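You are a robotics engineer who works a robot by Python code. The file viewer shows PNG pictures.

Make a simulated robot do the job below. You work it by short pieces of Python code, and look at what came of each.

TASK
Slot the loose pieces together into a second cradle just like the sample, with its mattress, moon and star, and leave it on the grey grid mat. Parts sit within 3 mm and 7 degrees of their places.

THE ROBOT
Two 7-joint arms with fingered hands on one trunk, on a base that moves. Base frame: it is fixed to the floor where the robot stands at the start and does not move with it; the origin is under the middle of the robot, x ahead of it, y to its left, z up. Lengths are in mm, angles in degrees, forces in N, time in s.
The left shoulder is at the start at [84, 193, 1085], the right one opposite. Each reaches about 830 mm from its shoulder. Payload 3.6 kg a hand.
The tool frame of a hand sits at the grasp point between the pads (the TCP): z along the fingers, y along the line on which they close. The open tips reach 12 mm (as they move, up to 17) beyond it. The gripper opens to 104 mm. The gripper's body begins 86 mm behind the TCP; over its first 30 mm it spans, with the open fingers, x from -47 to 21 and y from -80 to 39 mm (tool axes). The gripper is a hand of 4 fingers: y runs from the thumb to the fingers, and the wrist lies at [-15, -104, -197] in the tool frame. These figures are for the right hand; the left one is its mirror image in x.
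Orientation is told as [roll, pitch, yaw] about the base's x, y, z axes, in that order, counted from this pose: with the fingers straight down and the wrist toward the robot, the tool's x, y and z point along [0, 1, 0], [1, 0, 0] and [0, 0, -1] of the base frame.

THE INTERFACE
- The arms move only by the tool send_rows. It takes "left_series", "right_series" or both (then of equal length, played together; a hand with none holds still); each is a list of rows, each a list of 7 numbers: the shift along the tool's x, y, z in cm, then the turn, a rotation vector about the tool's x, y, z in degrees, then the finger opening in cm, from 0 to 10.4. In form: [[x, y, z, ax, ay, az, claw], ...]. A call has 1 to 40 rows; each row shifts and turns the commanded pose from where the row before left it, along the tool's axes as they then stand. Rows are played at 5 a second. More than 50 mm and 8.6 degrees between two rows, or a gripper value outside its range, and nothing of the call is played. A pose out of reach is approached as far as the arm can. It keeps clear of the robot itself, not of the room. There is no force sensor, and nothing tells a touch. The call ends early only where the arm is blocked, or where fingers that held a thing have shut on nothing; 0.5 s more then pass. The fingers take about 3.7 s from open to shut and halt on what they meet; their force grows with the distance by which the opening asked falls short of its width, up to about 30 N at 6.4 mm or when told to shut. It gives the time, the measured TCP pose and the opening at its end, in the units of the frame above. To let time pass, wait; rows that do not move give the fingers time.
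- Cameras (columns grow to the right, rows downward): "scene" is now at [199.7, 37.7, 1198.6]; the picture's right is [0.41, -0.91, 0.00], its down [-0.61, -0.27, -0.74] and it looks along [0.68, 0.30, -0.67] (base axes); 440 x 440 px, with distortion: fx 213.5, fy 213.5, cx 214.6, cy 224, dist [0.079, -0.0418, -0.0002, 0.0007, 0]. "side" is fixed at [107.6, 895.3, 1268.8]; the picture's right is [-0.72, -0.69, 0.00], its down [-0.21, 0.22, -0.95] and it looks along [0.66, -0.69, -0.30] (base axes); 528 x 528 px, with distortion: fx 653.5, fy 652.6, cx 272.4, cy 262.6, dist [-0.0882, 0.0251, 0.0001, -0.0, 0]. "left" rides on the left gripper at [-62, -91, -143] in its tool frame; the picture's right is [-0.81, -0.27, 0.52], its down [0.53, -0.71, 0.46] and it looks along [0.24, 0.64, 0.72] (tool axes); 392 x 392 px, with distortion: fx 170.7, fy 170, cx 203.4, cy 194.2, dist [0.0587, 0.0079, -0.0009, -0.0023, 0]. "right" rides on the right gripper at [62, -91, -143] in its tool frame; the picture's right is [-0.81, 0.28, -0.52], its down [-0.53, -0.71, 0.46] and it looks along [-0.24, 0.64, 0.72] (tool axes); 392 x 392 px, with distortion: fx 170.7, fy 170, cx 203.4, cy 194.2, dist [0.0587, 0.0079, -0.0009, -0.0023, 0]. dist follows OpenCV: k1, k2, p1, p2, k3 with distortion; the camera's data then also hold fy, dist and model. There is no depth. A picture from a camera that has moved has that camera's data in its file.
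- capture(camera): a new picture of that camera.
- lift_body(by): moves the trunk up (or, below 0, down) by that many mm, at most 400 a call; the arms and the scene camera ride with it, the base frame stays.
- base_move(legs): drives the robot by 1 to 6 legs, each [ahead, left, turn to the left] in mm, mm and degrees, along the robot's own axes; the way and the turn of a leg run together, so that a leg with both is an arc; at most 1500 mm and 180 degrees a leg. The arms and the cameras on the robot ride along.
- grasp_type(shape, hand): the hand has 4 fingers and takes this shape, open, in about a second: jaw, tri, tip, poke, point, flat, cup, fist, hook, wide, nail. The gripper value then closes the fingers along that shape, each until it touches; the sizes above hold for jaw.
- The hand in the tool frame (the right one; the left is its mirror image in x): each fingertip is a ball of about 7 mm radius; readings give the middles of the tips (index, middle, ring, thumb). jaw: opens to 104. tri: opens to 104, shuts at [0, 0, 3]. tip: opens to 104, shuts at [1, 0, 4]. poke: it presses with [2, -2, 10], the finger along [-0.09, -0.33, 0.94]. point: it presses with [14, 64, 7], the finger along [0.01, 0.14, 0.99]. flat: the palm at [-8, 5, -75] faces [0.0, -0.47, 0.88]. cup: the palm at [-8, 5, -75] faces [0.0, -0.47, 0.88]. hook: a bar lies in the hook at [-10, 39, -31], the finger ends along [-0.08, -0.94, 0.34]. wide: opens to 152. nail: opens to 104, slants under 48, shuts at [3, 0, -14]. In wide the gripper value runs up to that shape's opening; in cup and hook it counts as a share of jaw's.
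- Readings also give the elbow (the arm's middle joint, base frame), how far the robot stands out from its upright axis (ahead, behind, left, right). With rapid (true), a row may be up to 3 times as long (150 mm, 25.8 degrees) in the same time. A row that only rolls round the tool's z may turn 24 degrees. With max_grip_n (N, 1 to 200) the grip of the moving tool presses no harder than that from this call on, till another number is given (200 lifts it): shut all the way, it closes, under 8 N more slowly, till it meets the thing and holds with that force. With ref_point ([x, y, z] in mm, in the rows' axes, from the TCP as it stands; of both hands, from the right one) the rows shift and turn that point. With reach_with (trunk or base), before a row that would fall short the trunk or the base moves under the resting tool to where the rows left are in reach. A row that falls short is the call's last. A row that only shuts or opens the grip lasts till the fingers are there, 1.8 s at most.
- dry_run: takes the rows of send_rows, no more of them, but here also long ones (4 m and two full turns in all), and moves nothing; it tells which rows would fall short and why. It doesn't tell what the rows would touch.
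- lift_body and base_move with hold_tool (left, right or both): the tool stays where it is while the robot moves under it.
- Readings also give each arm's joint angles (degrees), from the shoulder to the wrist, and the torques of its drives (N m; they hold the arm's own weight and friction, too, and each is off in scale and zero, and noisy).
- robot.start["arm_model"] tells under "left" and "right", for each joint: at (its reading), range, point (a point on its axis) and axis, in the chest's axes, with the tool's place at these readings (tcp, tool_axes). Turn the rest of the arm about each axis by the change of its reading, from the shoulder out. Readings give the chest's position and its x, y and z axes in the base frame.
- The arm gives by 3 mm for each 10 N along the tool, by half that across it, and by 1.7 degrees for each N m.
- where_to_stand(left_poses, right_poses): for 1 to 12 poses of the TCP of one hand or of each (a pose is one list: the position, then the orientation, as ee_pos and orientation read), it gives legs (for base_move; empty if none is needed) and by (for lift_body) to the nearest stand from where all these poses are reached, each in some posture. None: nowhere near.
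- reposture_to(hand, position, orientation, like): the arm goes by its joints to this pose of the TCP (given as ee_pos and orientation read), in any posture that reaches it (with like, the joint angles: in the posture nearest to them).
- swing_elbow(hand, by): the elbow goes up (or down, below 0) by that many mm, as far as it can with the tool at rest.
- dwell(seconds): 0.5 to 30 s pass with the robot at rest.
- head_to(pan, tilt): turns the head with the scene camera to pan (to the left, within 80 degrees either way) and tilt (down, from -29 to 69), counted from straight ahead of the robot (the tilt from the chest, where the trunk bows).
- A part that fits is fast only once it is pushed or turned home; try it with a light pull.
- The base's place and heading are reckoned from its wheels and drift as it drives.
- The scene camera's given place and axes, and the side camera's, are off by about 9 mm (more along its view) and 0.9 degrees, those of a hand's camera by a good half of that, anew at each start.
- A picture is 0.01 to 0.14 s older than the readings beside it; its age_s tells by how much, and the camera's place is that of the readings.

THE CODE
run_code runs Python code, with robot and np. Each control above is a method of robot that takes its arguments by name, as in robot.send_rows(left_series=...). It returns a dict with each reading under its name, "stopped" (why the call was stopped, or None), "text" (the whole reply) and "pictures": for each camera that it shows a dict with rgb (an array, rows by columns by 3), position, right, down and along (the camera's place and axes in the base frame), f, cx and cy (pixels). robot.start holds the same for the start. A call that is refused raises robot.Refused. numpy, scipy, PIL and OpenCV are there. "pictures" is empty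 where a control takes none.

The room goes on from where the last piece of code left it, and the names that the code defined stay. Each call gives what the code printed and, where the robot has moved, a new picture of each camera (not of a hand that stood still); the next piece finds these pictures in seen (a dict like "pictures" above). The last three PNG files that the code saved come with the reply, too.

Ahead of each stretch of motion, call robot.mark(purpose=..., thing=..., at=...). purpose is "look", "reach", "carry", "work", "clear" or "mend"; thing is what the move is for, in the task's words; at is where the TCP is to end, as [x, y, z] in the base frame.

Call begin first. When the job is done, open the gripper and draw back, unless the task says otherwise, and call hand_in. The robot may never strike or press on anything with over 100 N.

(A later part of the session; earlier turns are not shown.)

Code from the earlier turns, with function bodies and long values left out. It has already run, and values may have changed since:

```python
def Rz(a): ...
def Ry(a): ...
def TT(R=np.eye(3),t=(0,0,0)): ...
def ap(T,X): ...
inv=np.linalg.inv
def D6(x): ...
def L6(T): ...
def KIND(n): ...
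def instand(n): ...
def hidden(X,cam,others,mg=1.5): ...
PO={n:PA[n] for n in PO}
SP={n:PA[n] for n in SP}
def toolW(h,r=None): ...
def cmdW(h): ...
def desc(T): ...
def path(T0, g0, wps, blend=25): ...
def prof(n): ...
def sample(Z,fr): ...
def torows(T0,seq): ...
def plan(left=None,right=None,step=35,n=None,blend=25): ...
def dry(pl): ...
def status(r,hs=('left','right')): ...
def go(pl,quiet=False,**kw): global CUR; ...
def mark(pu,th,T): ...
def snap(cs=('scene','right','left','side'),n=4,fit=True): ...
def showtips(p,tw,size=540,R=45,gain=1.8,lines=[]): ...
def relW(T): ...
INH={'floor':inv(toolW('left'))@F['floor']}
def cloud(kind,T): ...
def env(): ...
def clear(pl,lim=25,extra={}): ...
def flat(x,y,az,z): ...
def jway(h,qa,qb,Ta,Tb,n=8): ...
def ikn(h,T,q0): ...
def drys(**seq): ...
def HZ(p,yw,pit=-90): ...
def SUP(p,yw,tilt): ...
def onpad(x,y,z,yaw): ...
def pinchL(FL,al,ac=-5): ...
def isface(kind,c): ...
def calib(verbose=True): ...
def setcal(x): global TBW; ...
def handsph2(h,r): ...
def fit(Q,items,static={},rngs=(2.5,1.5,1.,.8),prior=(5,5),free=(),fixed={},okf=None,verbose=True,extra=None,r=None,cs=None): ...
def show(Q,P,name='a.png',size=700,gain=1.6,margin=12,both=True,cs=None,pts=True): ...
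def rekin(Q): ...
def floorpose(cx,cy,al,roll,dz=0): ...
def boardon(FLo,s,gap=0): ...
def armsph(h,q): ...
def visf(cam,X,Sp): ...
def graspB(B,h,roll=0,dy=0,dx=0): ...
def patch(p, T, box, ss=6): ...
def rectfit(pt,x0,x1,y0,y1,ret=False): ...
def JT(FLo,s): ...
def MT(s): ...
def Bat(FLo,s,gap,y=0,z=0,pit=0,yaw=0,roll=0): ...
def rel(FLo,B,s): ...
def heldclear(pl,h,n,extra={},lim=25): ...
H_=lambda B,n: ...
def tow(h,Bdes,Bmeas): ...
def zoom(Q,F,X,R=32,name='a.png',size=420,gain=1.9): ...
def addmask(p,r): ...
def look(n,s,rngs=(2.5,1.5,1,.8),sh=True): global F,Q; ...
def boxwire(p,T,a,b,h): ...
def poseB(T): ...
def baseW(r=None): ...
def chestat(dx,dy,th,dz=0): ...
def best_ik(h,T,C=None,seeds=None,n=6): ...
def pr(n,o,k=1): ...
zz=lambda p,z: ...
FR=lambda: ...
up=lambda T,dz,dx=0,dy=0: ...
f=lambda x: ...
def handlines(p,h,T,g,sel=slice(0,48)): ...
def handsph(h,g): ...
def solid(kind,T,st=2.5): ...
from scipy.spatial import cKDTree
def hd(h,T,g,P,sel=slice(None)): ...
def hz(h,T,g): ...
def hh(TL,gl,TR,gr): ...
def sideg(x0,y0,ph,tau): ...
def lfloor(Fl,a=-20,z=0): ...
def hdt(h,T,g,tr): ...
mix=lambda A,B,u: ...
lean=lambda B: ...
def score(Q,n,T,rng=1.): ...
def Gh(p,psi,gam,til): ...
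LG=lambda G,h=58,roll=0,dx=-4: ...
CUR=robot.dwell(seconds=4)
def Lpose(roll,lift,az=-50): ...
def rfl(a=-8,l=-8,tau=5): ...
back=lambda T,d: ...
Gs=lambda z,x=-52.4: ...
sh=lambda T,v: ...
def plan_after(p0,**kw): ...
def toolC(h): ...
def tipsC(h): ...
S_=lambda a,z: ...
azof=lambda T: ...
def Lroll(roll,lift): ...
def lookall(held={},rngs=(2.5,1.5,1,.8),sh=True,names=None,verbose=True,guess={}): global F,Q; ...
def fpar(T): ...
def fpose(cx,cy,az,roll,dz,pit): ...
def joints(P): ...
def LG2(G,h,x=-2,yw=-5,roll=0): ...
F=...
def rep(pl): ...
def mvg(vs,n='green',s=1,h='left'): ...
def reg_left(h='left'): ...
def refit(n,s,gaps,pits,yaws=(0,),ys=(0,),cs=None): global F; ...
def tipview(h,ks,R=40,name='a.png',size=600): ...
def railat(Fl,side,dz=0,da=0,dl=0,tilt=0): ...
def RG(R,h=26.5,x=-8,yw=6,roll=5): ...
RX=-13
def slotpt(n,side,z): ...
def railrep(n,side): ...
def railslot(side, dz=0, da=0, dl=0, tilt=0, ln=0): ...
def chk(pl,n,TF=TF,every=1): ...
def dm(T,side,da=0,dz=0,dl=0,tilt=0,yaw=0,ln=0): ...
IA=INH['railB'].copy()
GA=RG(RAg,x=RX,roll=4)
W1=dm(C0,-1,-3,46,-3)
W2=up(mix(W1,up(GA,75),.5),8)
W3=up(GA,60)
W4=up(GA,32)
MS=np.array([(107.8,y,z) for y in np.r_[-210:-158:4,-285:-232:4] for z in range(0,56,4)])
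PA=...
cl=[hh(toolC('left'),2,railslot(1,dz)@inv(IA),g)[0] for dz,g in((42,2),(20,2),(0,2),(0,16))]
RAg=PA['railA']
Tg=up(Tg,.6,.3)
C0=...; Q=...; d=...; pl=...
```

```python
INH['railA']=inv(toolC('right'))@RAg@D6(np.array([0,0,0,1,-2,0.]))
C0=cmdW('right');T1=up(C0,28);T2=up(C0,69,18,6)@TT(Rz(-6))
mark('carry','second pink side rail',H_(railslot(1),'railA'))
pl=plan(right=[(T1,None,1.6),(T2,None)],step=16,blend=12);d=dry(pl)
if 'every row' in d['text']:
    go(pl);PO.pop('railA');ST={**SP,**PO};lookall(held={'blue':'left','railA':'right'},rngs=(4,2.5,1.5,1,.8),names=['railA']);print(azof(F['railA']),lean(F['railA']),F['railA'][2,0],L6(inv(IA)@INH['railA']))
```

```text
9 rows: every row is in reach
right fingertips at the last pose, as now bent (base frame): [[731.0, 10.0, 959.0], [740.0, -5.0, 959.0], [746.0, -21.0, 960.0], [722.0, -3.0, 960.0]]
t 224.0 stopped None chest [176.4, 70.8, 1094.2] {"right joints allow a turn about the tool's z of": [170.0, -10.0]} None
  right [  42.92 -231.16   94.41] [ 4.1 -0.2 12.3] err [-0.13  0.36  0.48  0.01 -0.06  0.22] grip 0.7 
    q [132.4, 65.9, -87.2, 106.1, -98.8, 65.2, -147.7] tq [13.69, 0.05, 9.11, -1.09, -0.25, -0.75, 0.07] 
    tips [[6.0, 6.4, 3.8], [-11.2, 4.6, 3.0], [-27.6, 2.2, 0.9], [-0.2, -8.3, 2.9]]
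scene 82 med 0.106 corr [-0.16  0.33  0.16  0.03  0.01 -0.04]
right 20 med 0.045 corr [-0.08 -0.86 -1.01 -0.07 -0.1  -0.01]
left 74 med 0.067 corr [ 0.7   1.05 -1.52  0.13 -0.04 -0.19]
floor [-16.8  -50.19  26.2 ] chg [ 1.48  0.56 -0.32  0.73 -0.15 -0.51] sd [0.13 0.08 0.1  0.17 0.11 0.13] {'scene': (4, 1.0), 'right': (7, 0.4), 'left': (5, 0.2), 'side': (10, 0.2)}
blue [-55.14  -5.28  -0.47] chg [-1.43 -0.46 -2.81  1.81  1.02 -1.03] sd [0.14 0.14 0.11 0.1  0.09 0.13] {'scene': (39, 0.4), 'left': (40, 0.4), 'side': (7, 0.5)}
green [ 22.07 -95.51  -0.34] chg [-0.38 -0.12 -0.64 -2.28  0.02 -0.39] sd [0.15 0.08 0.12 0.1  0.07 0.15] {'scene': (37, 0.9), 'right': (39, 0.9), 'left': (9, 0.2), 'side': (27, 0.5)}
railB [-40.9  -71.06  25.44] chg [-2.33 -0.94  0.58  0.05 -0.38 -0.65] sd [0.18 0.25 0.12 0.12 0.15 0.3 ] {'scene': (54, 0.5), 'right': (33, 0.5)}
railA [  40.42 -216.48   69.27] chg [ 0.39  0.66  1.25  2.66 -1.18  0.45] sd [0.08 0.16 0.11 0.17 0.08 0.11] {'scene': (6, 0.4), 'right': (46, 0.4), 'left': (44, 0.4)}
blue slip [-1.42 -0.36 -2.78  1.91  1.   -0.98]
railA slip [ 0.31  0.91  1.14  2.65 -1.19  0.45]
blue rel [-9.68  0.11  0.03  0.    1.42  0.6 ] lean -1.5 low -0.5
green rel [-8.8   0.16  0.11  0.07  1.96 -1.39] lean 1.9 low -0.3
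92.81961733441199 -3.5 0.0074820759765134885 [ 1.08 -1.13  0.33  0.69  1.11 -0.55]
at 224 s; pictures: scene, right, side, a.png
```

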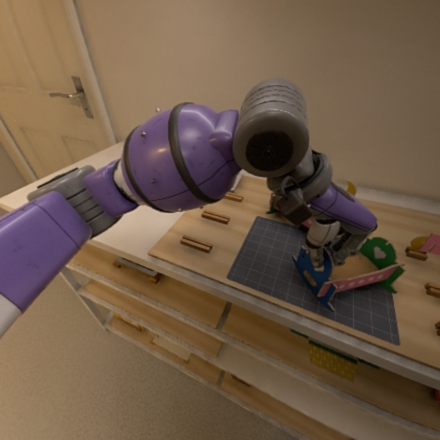

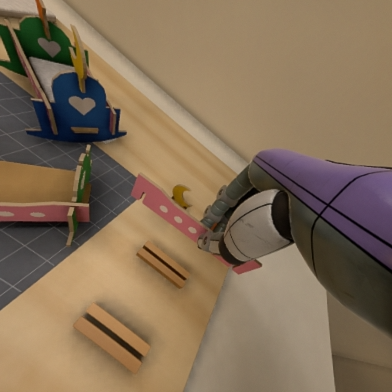

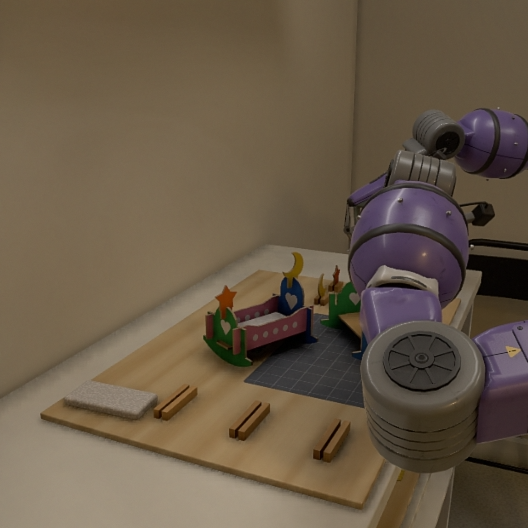

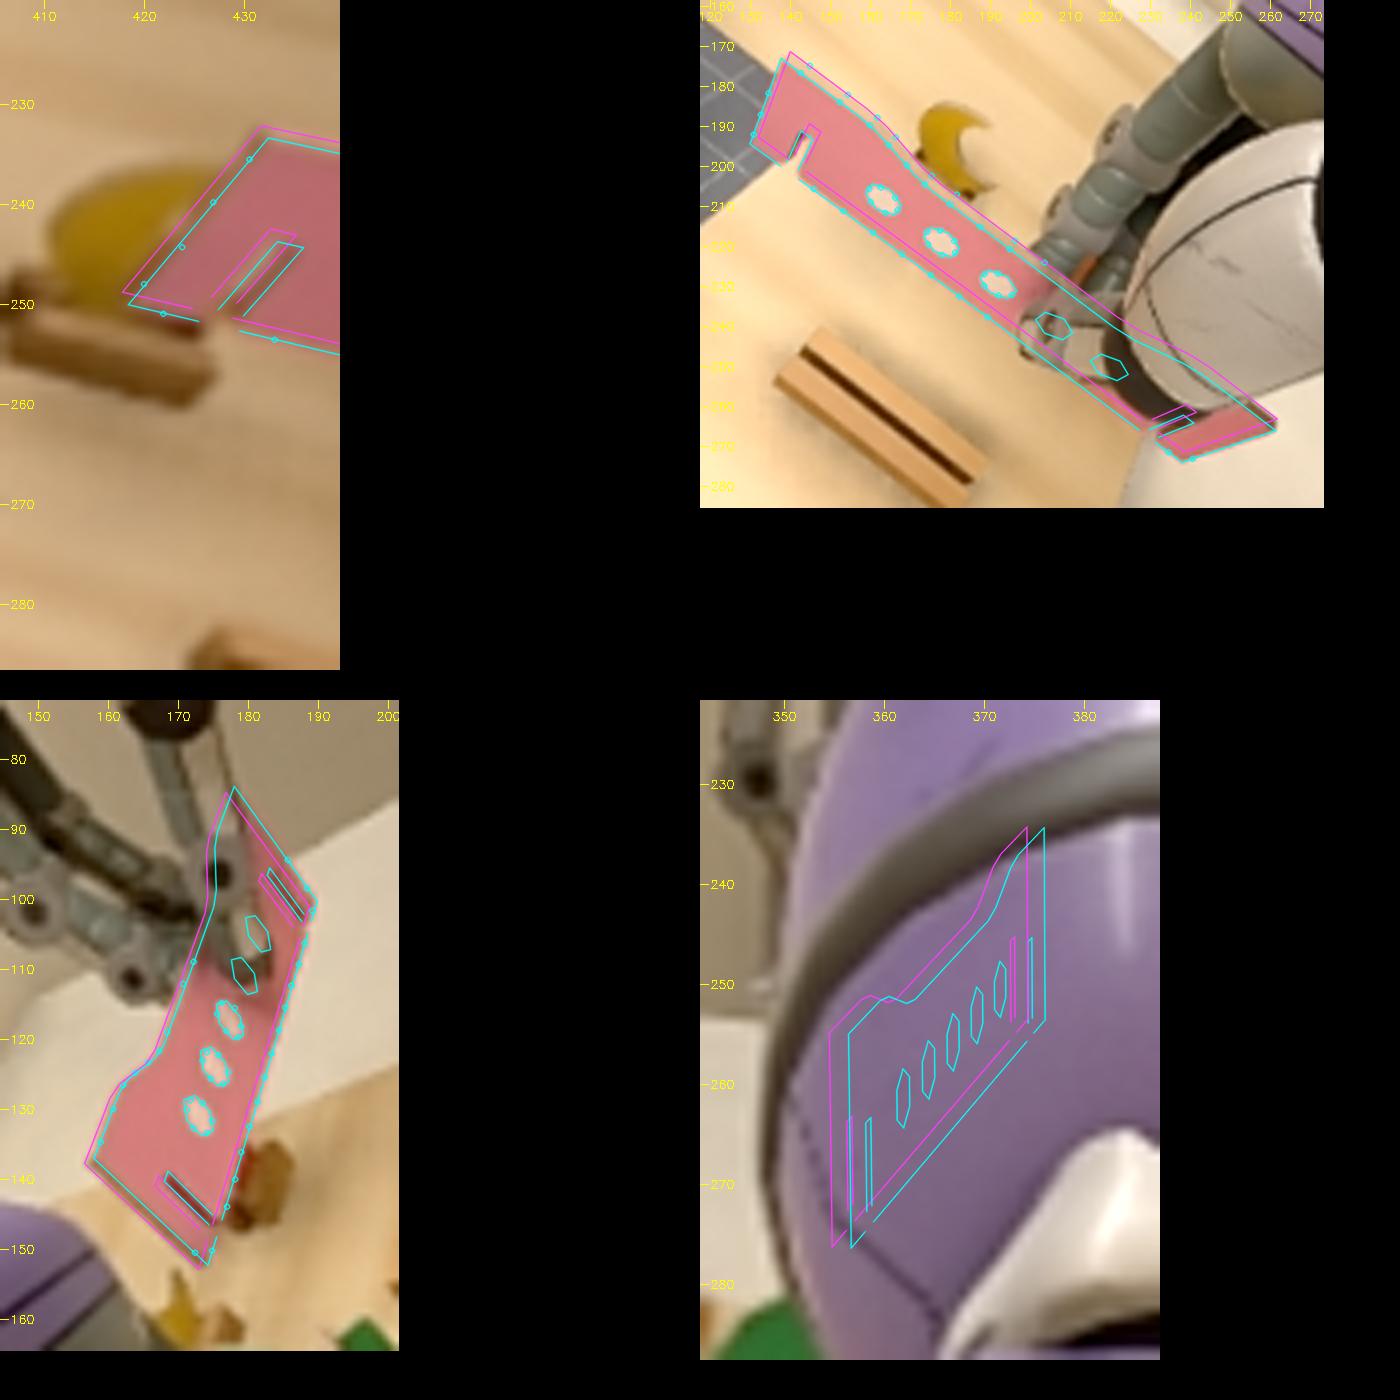

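```python
show(Q,{n:F[n] for n in('floor','green','blue','railB')},'a.png');status(CUR,['left']);railrep('railB',-1)
for s in(-1,1): print(s,[np.linalg.norm(slotpt('green',s,z)-slotpt('blue',s,z)).round(2) for z in(26,44,62)])
fr=np.vstack([solid(KIND(n),F[n],2.5) for n in('green','blue','floor','railB')]);TF=cKDTree(fr)
Es=env();EA=cKDTree(np.vstack([solid(KIND(n),T,2.5) for n,T in SP.items()]+[Es['s_moon'],Es['s_star'],MS]))
def chk(pl,n,every=1):
    for T,g in pl['right'][::every]:
        T=toolC('right')@inv(cmdW('right'))@T;R=T@INH[n];c=solid('rail',R,2.5)
        print(R[:3,3].round(0),round(azof(R)),'rail-frame',round(TF.query(c)[0].min(),1),'rail-env',round(EA.query(c)[0].min(),1),'rail-lhand',hd('left',toolC('left'),2,c),'hand-frame',hdt('right',T,2,TF),'hh',hh(toolC('left'),2,T,2),'samp',hdt('right',T,2,EA))
R0=railslot(1,52,-100,-16)@TT(Ry(-16));R1=railslot(1,52,-40,2)@TT(Ry(-5));R2=railslot(1,41.5,0,1.2)
pl=plan(right=[(tow('right',R,F['railA']),None,s) for R,s in((R0,1),(R1,1),(R2,1.6))],step=25,blend=20);dry(pl);chk(pl,'railA')
```

```text
t 224.0 stopped None chest [176.4, 70.8, 1094.2] {"right joints allow a turn about the tool's z of": [170.0, -10.0]} None
  left [-59.48  -8.07  79.71] [ -0.1  -2.  -60. ] err [-1.22 -1.45  1.3   0.11 -0.01 -0.02] grip 0.0 
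    q [107.0, 30.7, -59.6, 117.3, 73.0, -78.9, 19.9] tq [15.64, -1.25, 7.35, 1.64, -0.32, 0.74, 0.14] 
    tips [[-6.0, 6.2, 4.0], [11.2, 4.4, 2.8], [27.0, 1.4, 0.1], [-0.9, -9.6, 3.1]]
green slot mouth in rail frame [-60.69  36.24  -0.72] slot bottom [-60.11  18.25  -0.44]
blue slot mouth in rail frame [60.6  36.   -0.87] slot bottom [60.12 18.01 -0.62]
rail lean -0.7 tilt 0.07 az 130.4 floor [-16.79 -50.13 -49.59  -0.1   -0.45  -0.03]
-1 [np.float64(119.16), np.float64(120.22), np.float64(121.28)]
1 [np.float64(121.4), np.float64(122.46), np.float64(123.52)]
13 rows: every row is in reach
right fingertips at the last pose, as now bent (base frame): [[641.0, 181.0, 957.0], [657.0, 174.0, 957.0], [672.0, 165.0, 958.0], [642.0, 166.0, 957.0]]
[  41. -212.   70.] 94 rail-frame 34.8 rail-env 63.8 rail-lhand (121.4, 18) hand-frame 97.9 hh (148.7, (53, 63)) samp 53.9
[  44. -200.   71.] 96 rail-frame 31.6 rail-env 58.6 rail-lhand (111.2, 30) hand-frame 89.2 hh (142.7, (53, 63)) samp 52.8
[  48. -181.   72.] 101 rail-frame 17.2 rail-env 50.6 rail-lhand (94.7, 30) hand-frame 77.4 hh (133.4, (53, 63)) samp 51.0
[  53. -161.   74.] 105 rail-frame 1.5 rail-env 42.5 rail-lhand (77.6, 30) hand-frame 66.8 hh (123.5, (53, 63)) samp 48.0
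[  57. -140.   76.] 110 rail-frame 2.2 rail-env 35.5 rail-lhand (62.3, 30) hand-frame 56.2 hh (113.9, (53, 63)) samp 46.2
[  60. -119.   77.] 114 rail-frame 7.3 rail-env 31.7 rail-lhand (47.5, 30) hand-frame 43.8 hh (104.4, (53, 63)) samp 47.0
[ 54. -98.  78.] 118 rail-frame 9.2 rail-env 32.7 rail-lhand (29.0, 30) hand-frame 29.0 hh (94.1, (53, 63)) samp 39.7
[ 44. -76.  78.] 122 rail-frame 11.1 rail-env 43.9 rail-lhand (13.4, 30) hand-frame 15.8 hh (76.5, (30, 0)) samp 23.1
[ 35. -58.  77.] 126 rail-frame 12.6 rail-env 49.9 rail-lhand (10.6, 29) hand-frame 16.2 hh (58.8, (30, 0)) samp 16.2
[ 25. -46.  73.] 128 rail-frame 11.5 rail-env 49.8 rail-lhand (8.3, 29) hand-frame 22.7 hh (45.3, (48, 54)) samp 13.8
[ 17. -37.  70.] 129 rail-frame 8.3 rail-env 49.6 rail-lhand (6.4, 24) hand-frame 26.3 hh (33.1, (48, 54)) samp 10.5
[ 13. -32.  68.] 130 rail-frame 6.3 rail-env 49.3 rail-lhand (5.3, 24) hand-frame 27.6 hh (25.8, (48, 54)) samp 12.1
[ 11. -30.  67.] 131 rail-frame 5.9 rail-env 49.1 rail-lhand (5.0, 24) hand-frame 28.4 hh (23.4, (48, 54)) samp 13.3
at 224 s; pictures: scene, side, a.png
```

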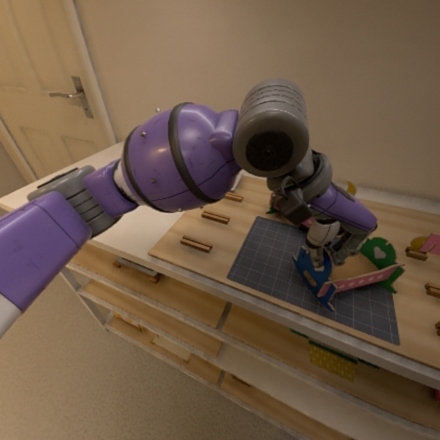

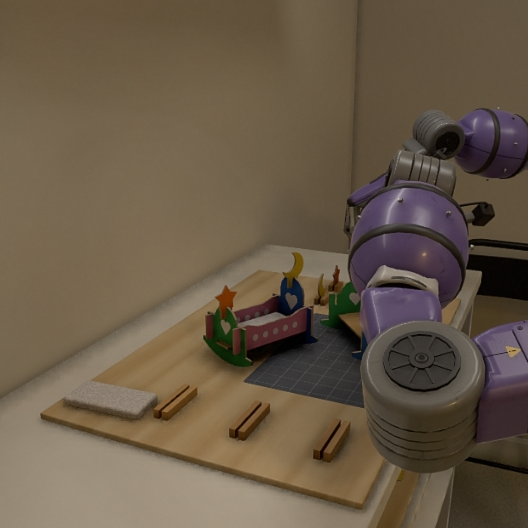

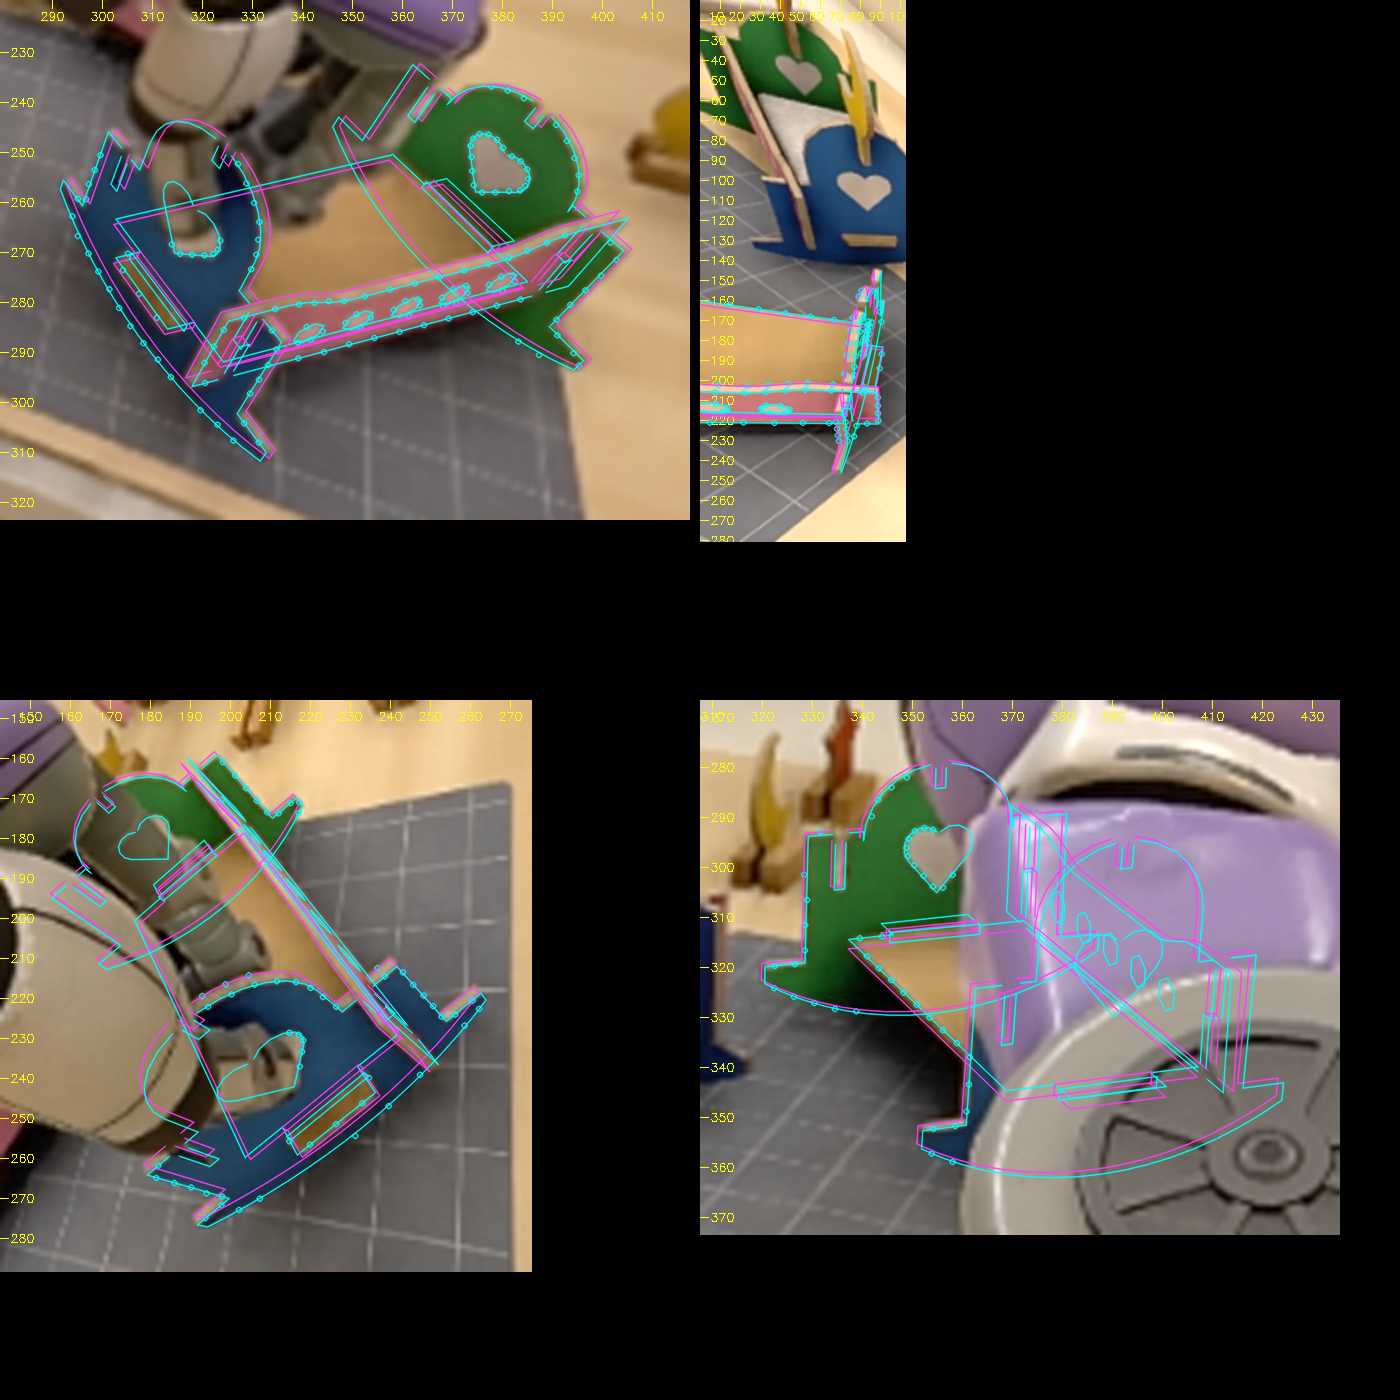

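```python
Rm=up(F['railA'],17,26,35)@TT(Ry(8));R0=railslot(1,58,-100,-9)@TT(Ry(-15));R1=railslot(1,52,-40,1)@TT(Ry(-5));R2=railslot(1,41.5,0.5,.6)
pl=plan(right=[(tow('right',R,F['railA']),None,s) for R,s in((Rm,1),(R0,1),(R1,1),(R2,1.6))],step=25,blend=20);d=dry(pl);chk(pl,'railA')
```

```text
13 rows: every row is in reach
right fingertips at the last pose, as now bent (base frame): [[640.0, 180.0, 958.0], [656.0, 174.0, 958.0], [671.0, 165.0, 959.0], [641.0, 165.0, 957.0]]
[  44. -212.   71.] 94 rail-frame 37.4 rail-env 62.3 rail-lhand (123.1, 18) hand-frame 99.9 hh (149.9, (53, 63)) samp 54.0
[  51. -202.   76.] 96 rail-frame 38.0 rail-env 54.1 rail-lhand (116.5, 30) hand-frame 96.6 hh (147.3, (53, 63)) samp 52.9
[  62. -185.   83.] 100 rail-frame 29.6 rail-env 44.9 rail-lhand (106.1, 30) hand-frame 93.0 hh (143.2, (53, 63)) samp 52.0
[  67. -165.   86.] 104 rail-frame 18.1 rail-env 39.9 rail-lhand (90.1, 30) hand-frame 83.6 hh (134.0, (53, 63)) samp 51.6
[  67. -143.   85.] 109 rail-frame 14.7 rail-env 36.5 rail-lhand (71.8, 30) hand-frame 67.5 hh (121.9, (53, 63)) samp 50.6
[  67. -121.   84.] 114 rail-frame 16.0 rail-env 34.1 rail-lhand (54.9, 30) hand-frame 53.0 hh (110.0, (53, 63)) samp 50.6
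[  60. -100.   82.] 118 rail-frame 15.2 rail-env 33.6 rail-lhand (35.2, 30) hand-frame 36.1 hh (98.0, (53, 63)) samp 42.6
[ 47. -78.  80.] 122 rail-frame 13.2 rail-env 42.5 rail-lhand (15.8, 30) hand-frame 19.2 hh (79.7, (30, 0)) samp 24.1
[ 35. -60.  77.] 126 rail-frame 12.3 rail-env 50.6 rail-lhand (10.1, 30) hand-frame 15.8 hh (60.0, (30, 0)) samp 17.5
[ 25. -47.  73.] 128 rail-frame 10.8 rail-env 50.7 rail-lhand (7.5, 29) hand-frame 22.2 hh (45.8, (48, 54)) samp 14.8
[ 17. -38.  70.] 129 rail-frame 8.5 rail-env 50.3 rail-lhand (5.8, 24) hand-frame 26.4 hh (33.0, (48, 54)) samp 11.1
[ 12. -32.  68.] 130 rail-frame 6.5 rail-env 49.9 rail-lhand (4.7, 24) hand-frame 27.8 hh (25.4, (48, 54)) samp 12.8
[ 10. -30.  67.] 131 rail-frame 5.9 rail-env 49.8 rail-lhand (4.4, 24) hand-frame 28.6 hh (22.9, (48, 54)) samp 14.0
at 224 s; pictures: scene, side
```

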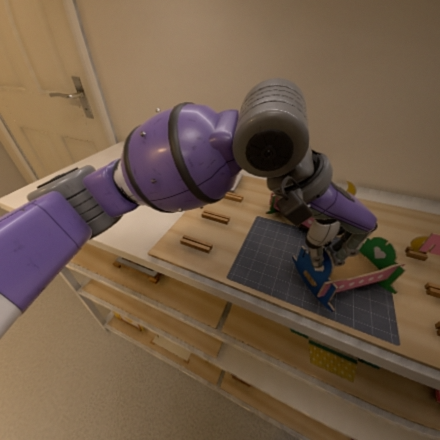

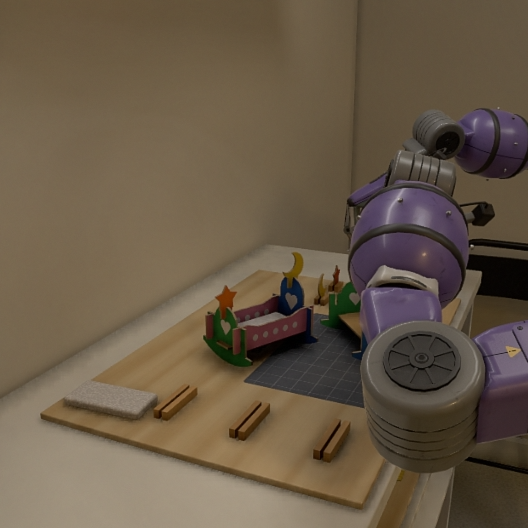

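```python
pl=plan(right=[(tow('right',R,F['railA']),None,s) for R,s in((Rm,1),(R0,1),(R1,1.1),(R2,1.8))],step=22,blend=20);d=dry(pl)
if 'every row' in d['text']:
    go(pl);lookall(held={'blue':'left','railA':'right'});railrep('railA',1)
    zoom(Q,{n:F[n] for n in('blue','railA')},slotpt('blue',1,62),R=20,name='b.png',size=420)
    zoom(Q,{n:F[n] for n in('green','railA')},slotpt('green',1,62),R=20,name='c.png',size=420)
```

```text
16 rows: every row is in reach
right fingertips at the last pose, as now bent (base frame): [[640.0, 181.0, 958.0], [656.0, 174.0, 958.0], [671.0, 165.0, 959.0], [641.0, 165.0, 957.0]]
t 227.7 stopped None chest [176.4, 70.8, 1094.2] {"right joints allow a turn about the tool's z of": [340.0, 0.0]} None
  right [ 19.08 -40.56  93.31] [ 2.8 -3.8 50.1] err [ 0.04  1.15  0.05 -0.11 -0.27  0.13] grip 0.7 
    q [127.9, 46.4, -83.3, 105.8, -89.5, 58.0, -167.9] tq [16.28, 0.15, 8.65, -1.0, -0.04, -0.71, 0.13] 
    tips [[6.0, 6.4, 3.8], [-11.2, 4.6, 3.0], [-26.6, 1.5, 0.3], [-0.2, -8.3, 2.9]]
scene 81 med 0.103 corr [-0.43  0.33  0.23  0.02  0.05 -0.04]
right 16 med 0.05 corr [-0.63 -0.37 -0.25  0.17  0.05 -0.06]
left 73 med 0.064 corr [ 0.68  1.03 -1.59  0.13 -0.03 -0.19]
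floor [-17.23 -49.74  26.57] chg [-0.62 -0.04  0.37 -0.78  0.23  0.19] sd [0.09 0.08 0.12 0.22 0.1  0.11] {'scene': (4, 1.0), 'right': (12, 0.6), 'left': (5, 0.5), 'side': (10, 0.1)}
blue [-56.33  -5.     0.21] chg [ 0.69  0.54  0.91 -0.63 -0.5   0.86] sd [0.09 0.13 0.08 0.08 0.07 0.1 ] {'scene': (38, 0.5), 'right': (22, 0.7), 'left': (37, 0.5), 'side': (6, 1.5)}
green [ 21.81 -95.66  -0.27] chg [0.29 0.07 0.05 1.7  0.17 0.39] sd [0.18 0.12 0.11 0.11 0.1  0.18] {'scene': (35, 0.3), 'right': (52, 0.5), 'left': (10, 0.6), 'side': (10, 0.4)}
railB [-41.79 -70.45  26.27] chg [ 1.05  0.83 -0.3   0.41  0.04  0.59] sd [0.12 0.23 0.06 0.07 0.05 0.21] {'scene': (56, 0.7), 'right': (73, 0.5), 'left': (6, 0.4)}
railA [ 10.52 -30.3   66.7 ] chg [-1.15 -0.91 -0.44  0.18 -0.33 -0.15] sd [0.13 0.11 0.12 0.38 0.11 0.17] {'right': (15, 0.6), 'side': (22, 0.5)}
blue slip [ 0.65  0.53  0.91 -0.57 -0.51  0.88]
railA slip [-1.11 -0.23 -0.74 -0.05 -0.31 -0.14]
blue rel [-9.56  0.19  0.1   0.14  1.11 -0.12] lean -0.9 low 0.2
green rel [-9.02 -0.09  0.02  0.45  0.04 -1.41] lean 0.2 low -0.3
green slot mouth in rail frame [-57.99  -5.47  -1.31] slot bottom [-57.78 -23.46  -1.51]
blue slot mouth in rail frame [63.66 -4.4  -1.63] slot bottom [ 63.51 -22.39  -2.01]
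rail lean 0.4 tilt -0.44 az 130.3 floor [-17.29 -50.16 -49.41   0.68  -0.08   0.2 ]
at 228 s; pictures: scene, right, side, a.png, b.png, c.png
```

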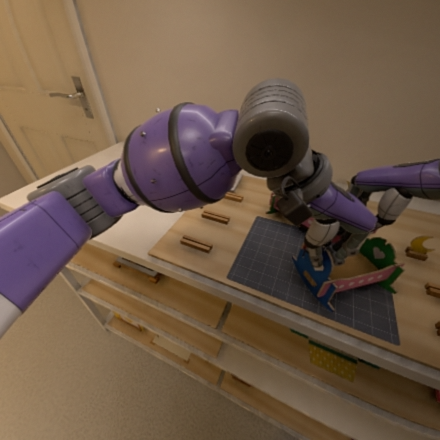

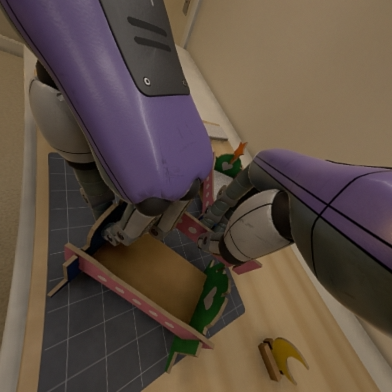

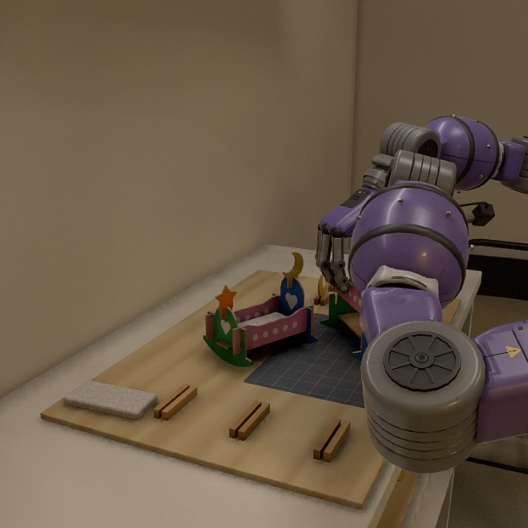

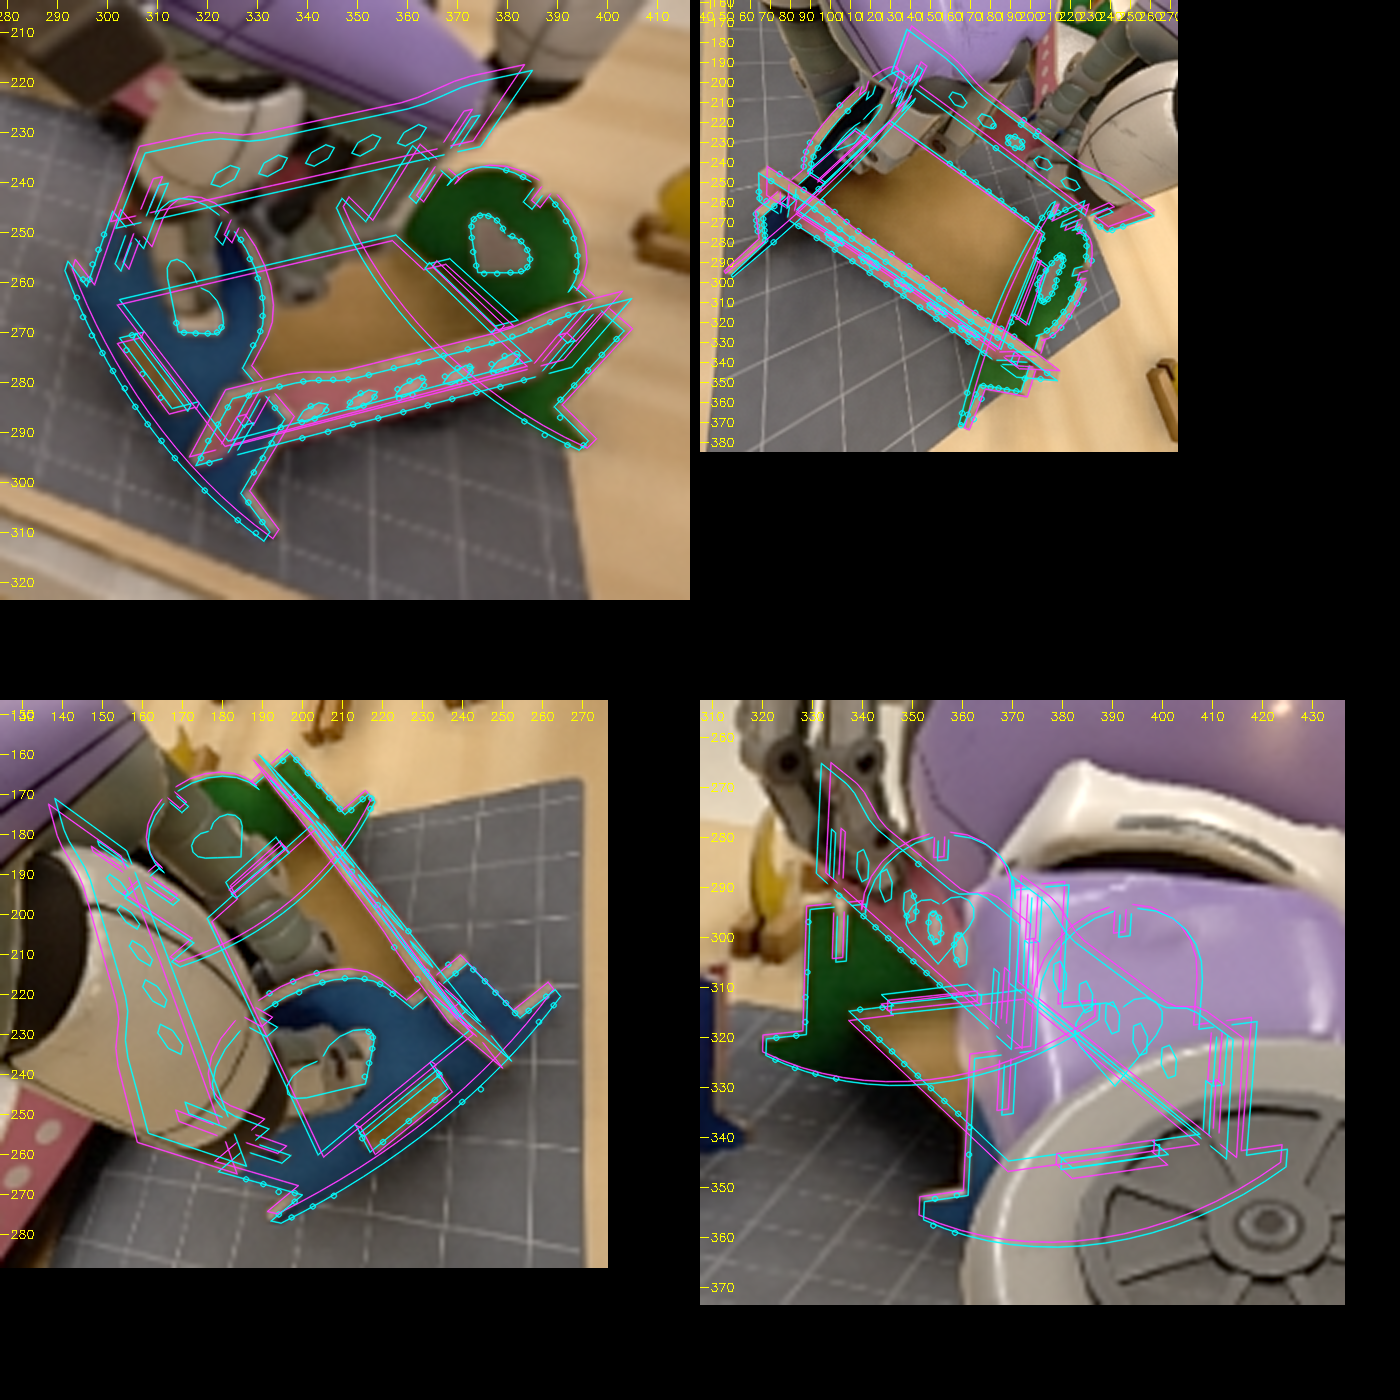

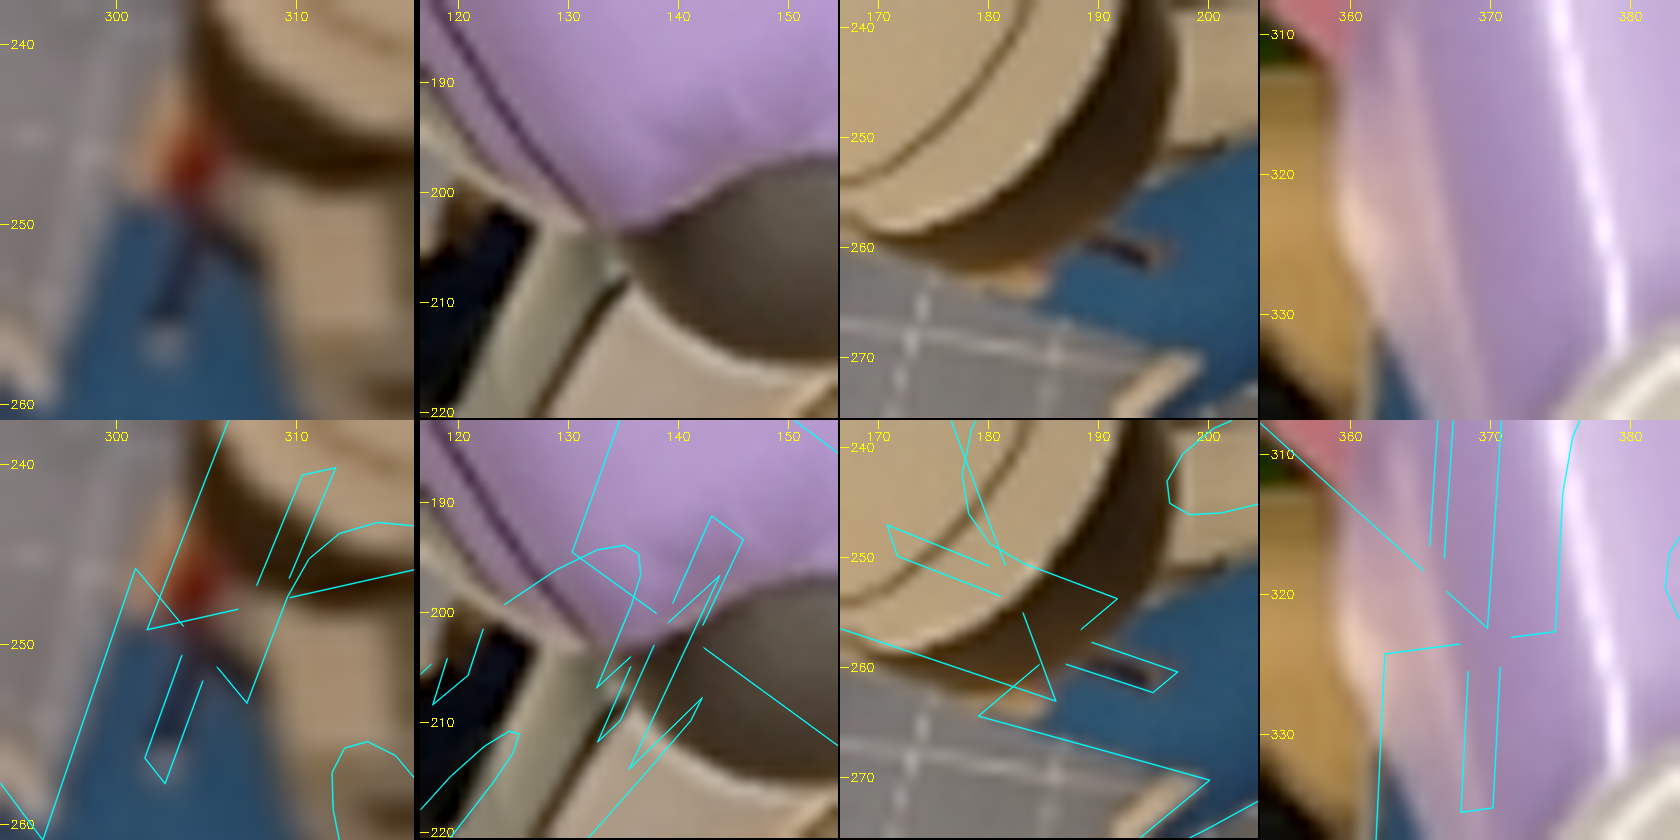

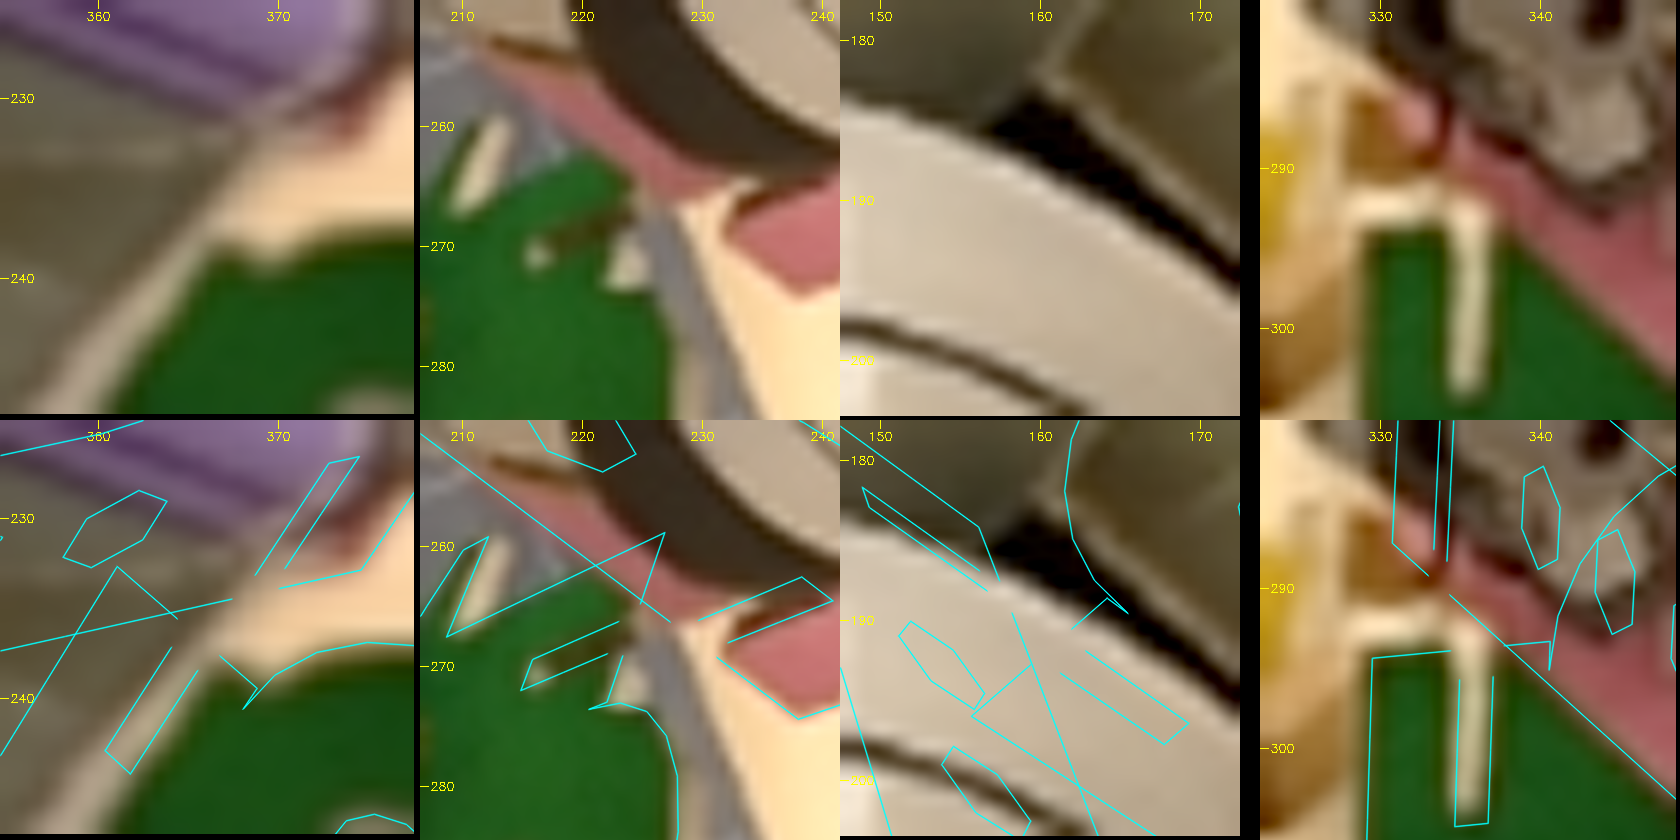

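```python
Ra=railslot(1,38.5,0.3,-.1,0.3);Rb=railslot(1,21,0.3,0,0.8)
pl=plan(right=[(tow('right',Ra,F['railA']),None,1.8),(tow('right',Rb,F['railA']),None)],step=4.5,blend=3);d=dry(pl)
if 'every row' in d['text']:
    go(pl);lookall(held={'blue':'left','railA':'right'},verbose=False);railrep('railA',1)
    zoom(Q,{n:F[n] for n in('blue','railA')},slotpt('blue',1,55),R=22,name='b.png',size=420)
    zoom(Q,{n:F[n] for n in('green','railA')},slotpt('green',1,55),R=22,name='c.png',size=420)
```

```text
10 rows: every row is in reach
right fingertips at the last pose, as now bent (base frame): [[638.0, 180.0, 938.0], [654.0, 174.0, 938.0], [668.0, 164.0, 939.0], [639.0, 165.0, 938.0]]
t 229.9 stopped None chest [175.5, 70.9, 1094.0] {"right joints allow a turn about the tool's z of": [350.0, 0.0]} None
  right [ 17.59 -40.57  73.21] [ 4.5 -3.1 50.6] err [-0.59  0.94  0.92 -0.07  0.01 -0.22] grip 0.8 
    q [127.1, 46.6, -85.6, 105.3, -88.5, 55.9, -169.1] tq [15.57, 1.2, 8.89, -0.91, 0.0, -0.71, 0.06] 
    tips [[6.0, 6.4, 3.8], [-11.0, 4.9, 2.4], [-28.5, 2.9, -0.8], [-0.2, -9.2, 2.8]]
scene 82 med 0.099 corr [-0.04  0.31 -0.07  0.03 -0.02 -0.03]
right 18 med 0.04 corr [ 0.35 -1.    0.58 -0.08 -0.23  0.02]
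left 74 med 0.066 corr [ 0.63  1.06 -1.59  0.12 -0.03 -0.2 ]
blue slip [ 0.62 -0.15 -0.16  0.05 -0.1   0.46]
railA slip [ 0.28  1.01  0.02 -0.47 -0.22 -0.16]
blue rel [-9.72  0.48  0.01  0.91  1.15 -0.2 ] lean -1.0 low 0.1
green rel [-8.88  0.09  0.01  0.25  0.06 -1.34] lean 0.3 low -0.3
green slot mouth in rail frame [-59.65  14.46   0.14] slot bottom [-59.9   -3.53   0.14]
blue slot mouth in rail frame [61.92 11.96  0.47] slot bottom [61.29 -6.02  0.1 ]
rail lean -0.1 tilt 1.05 az 130.6 floor [-17.27 -50.09 -49.42   0.37  -0.11   0.19]
at 230 s; pictures: scene, right, side, a.png, b.png, c.png
```

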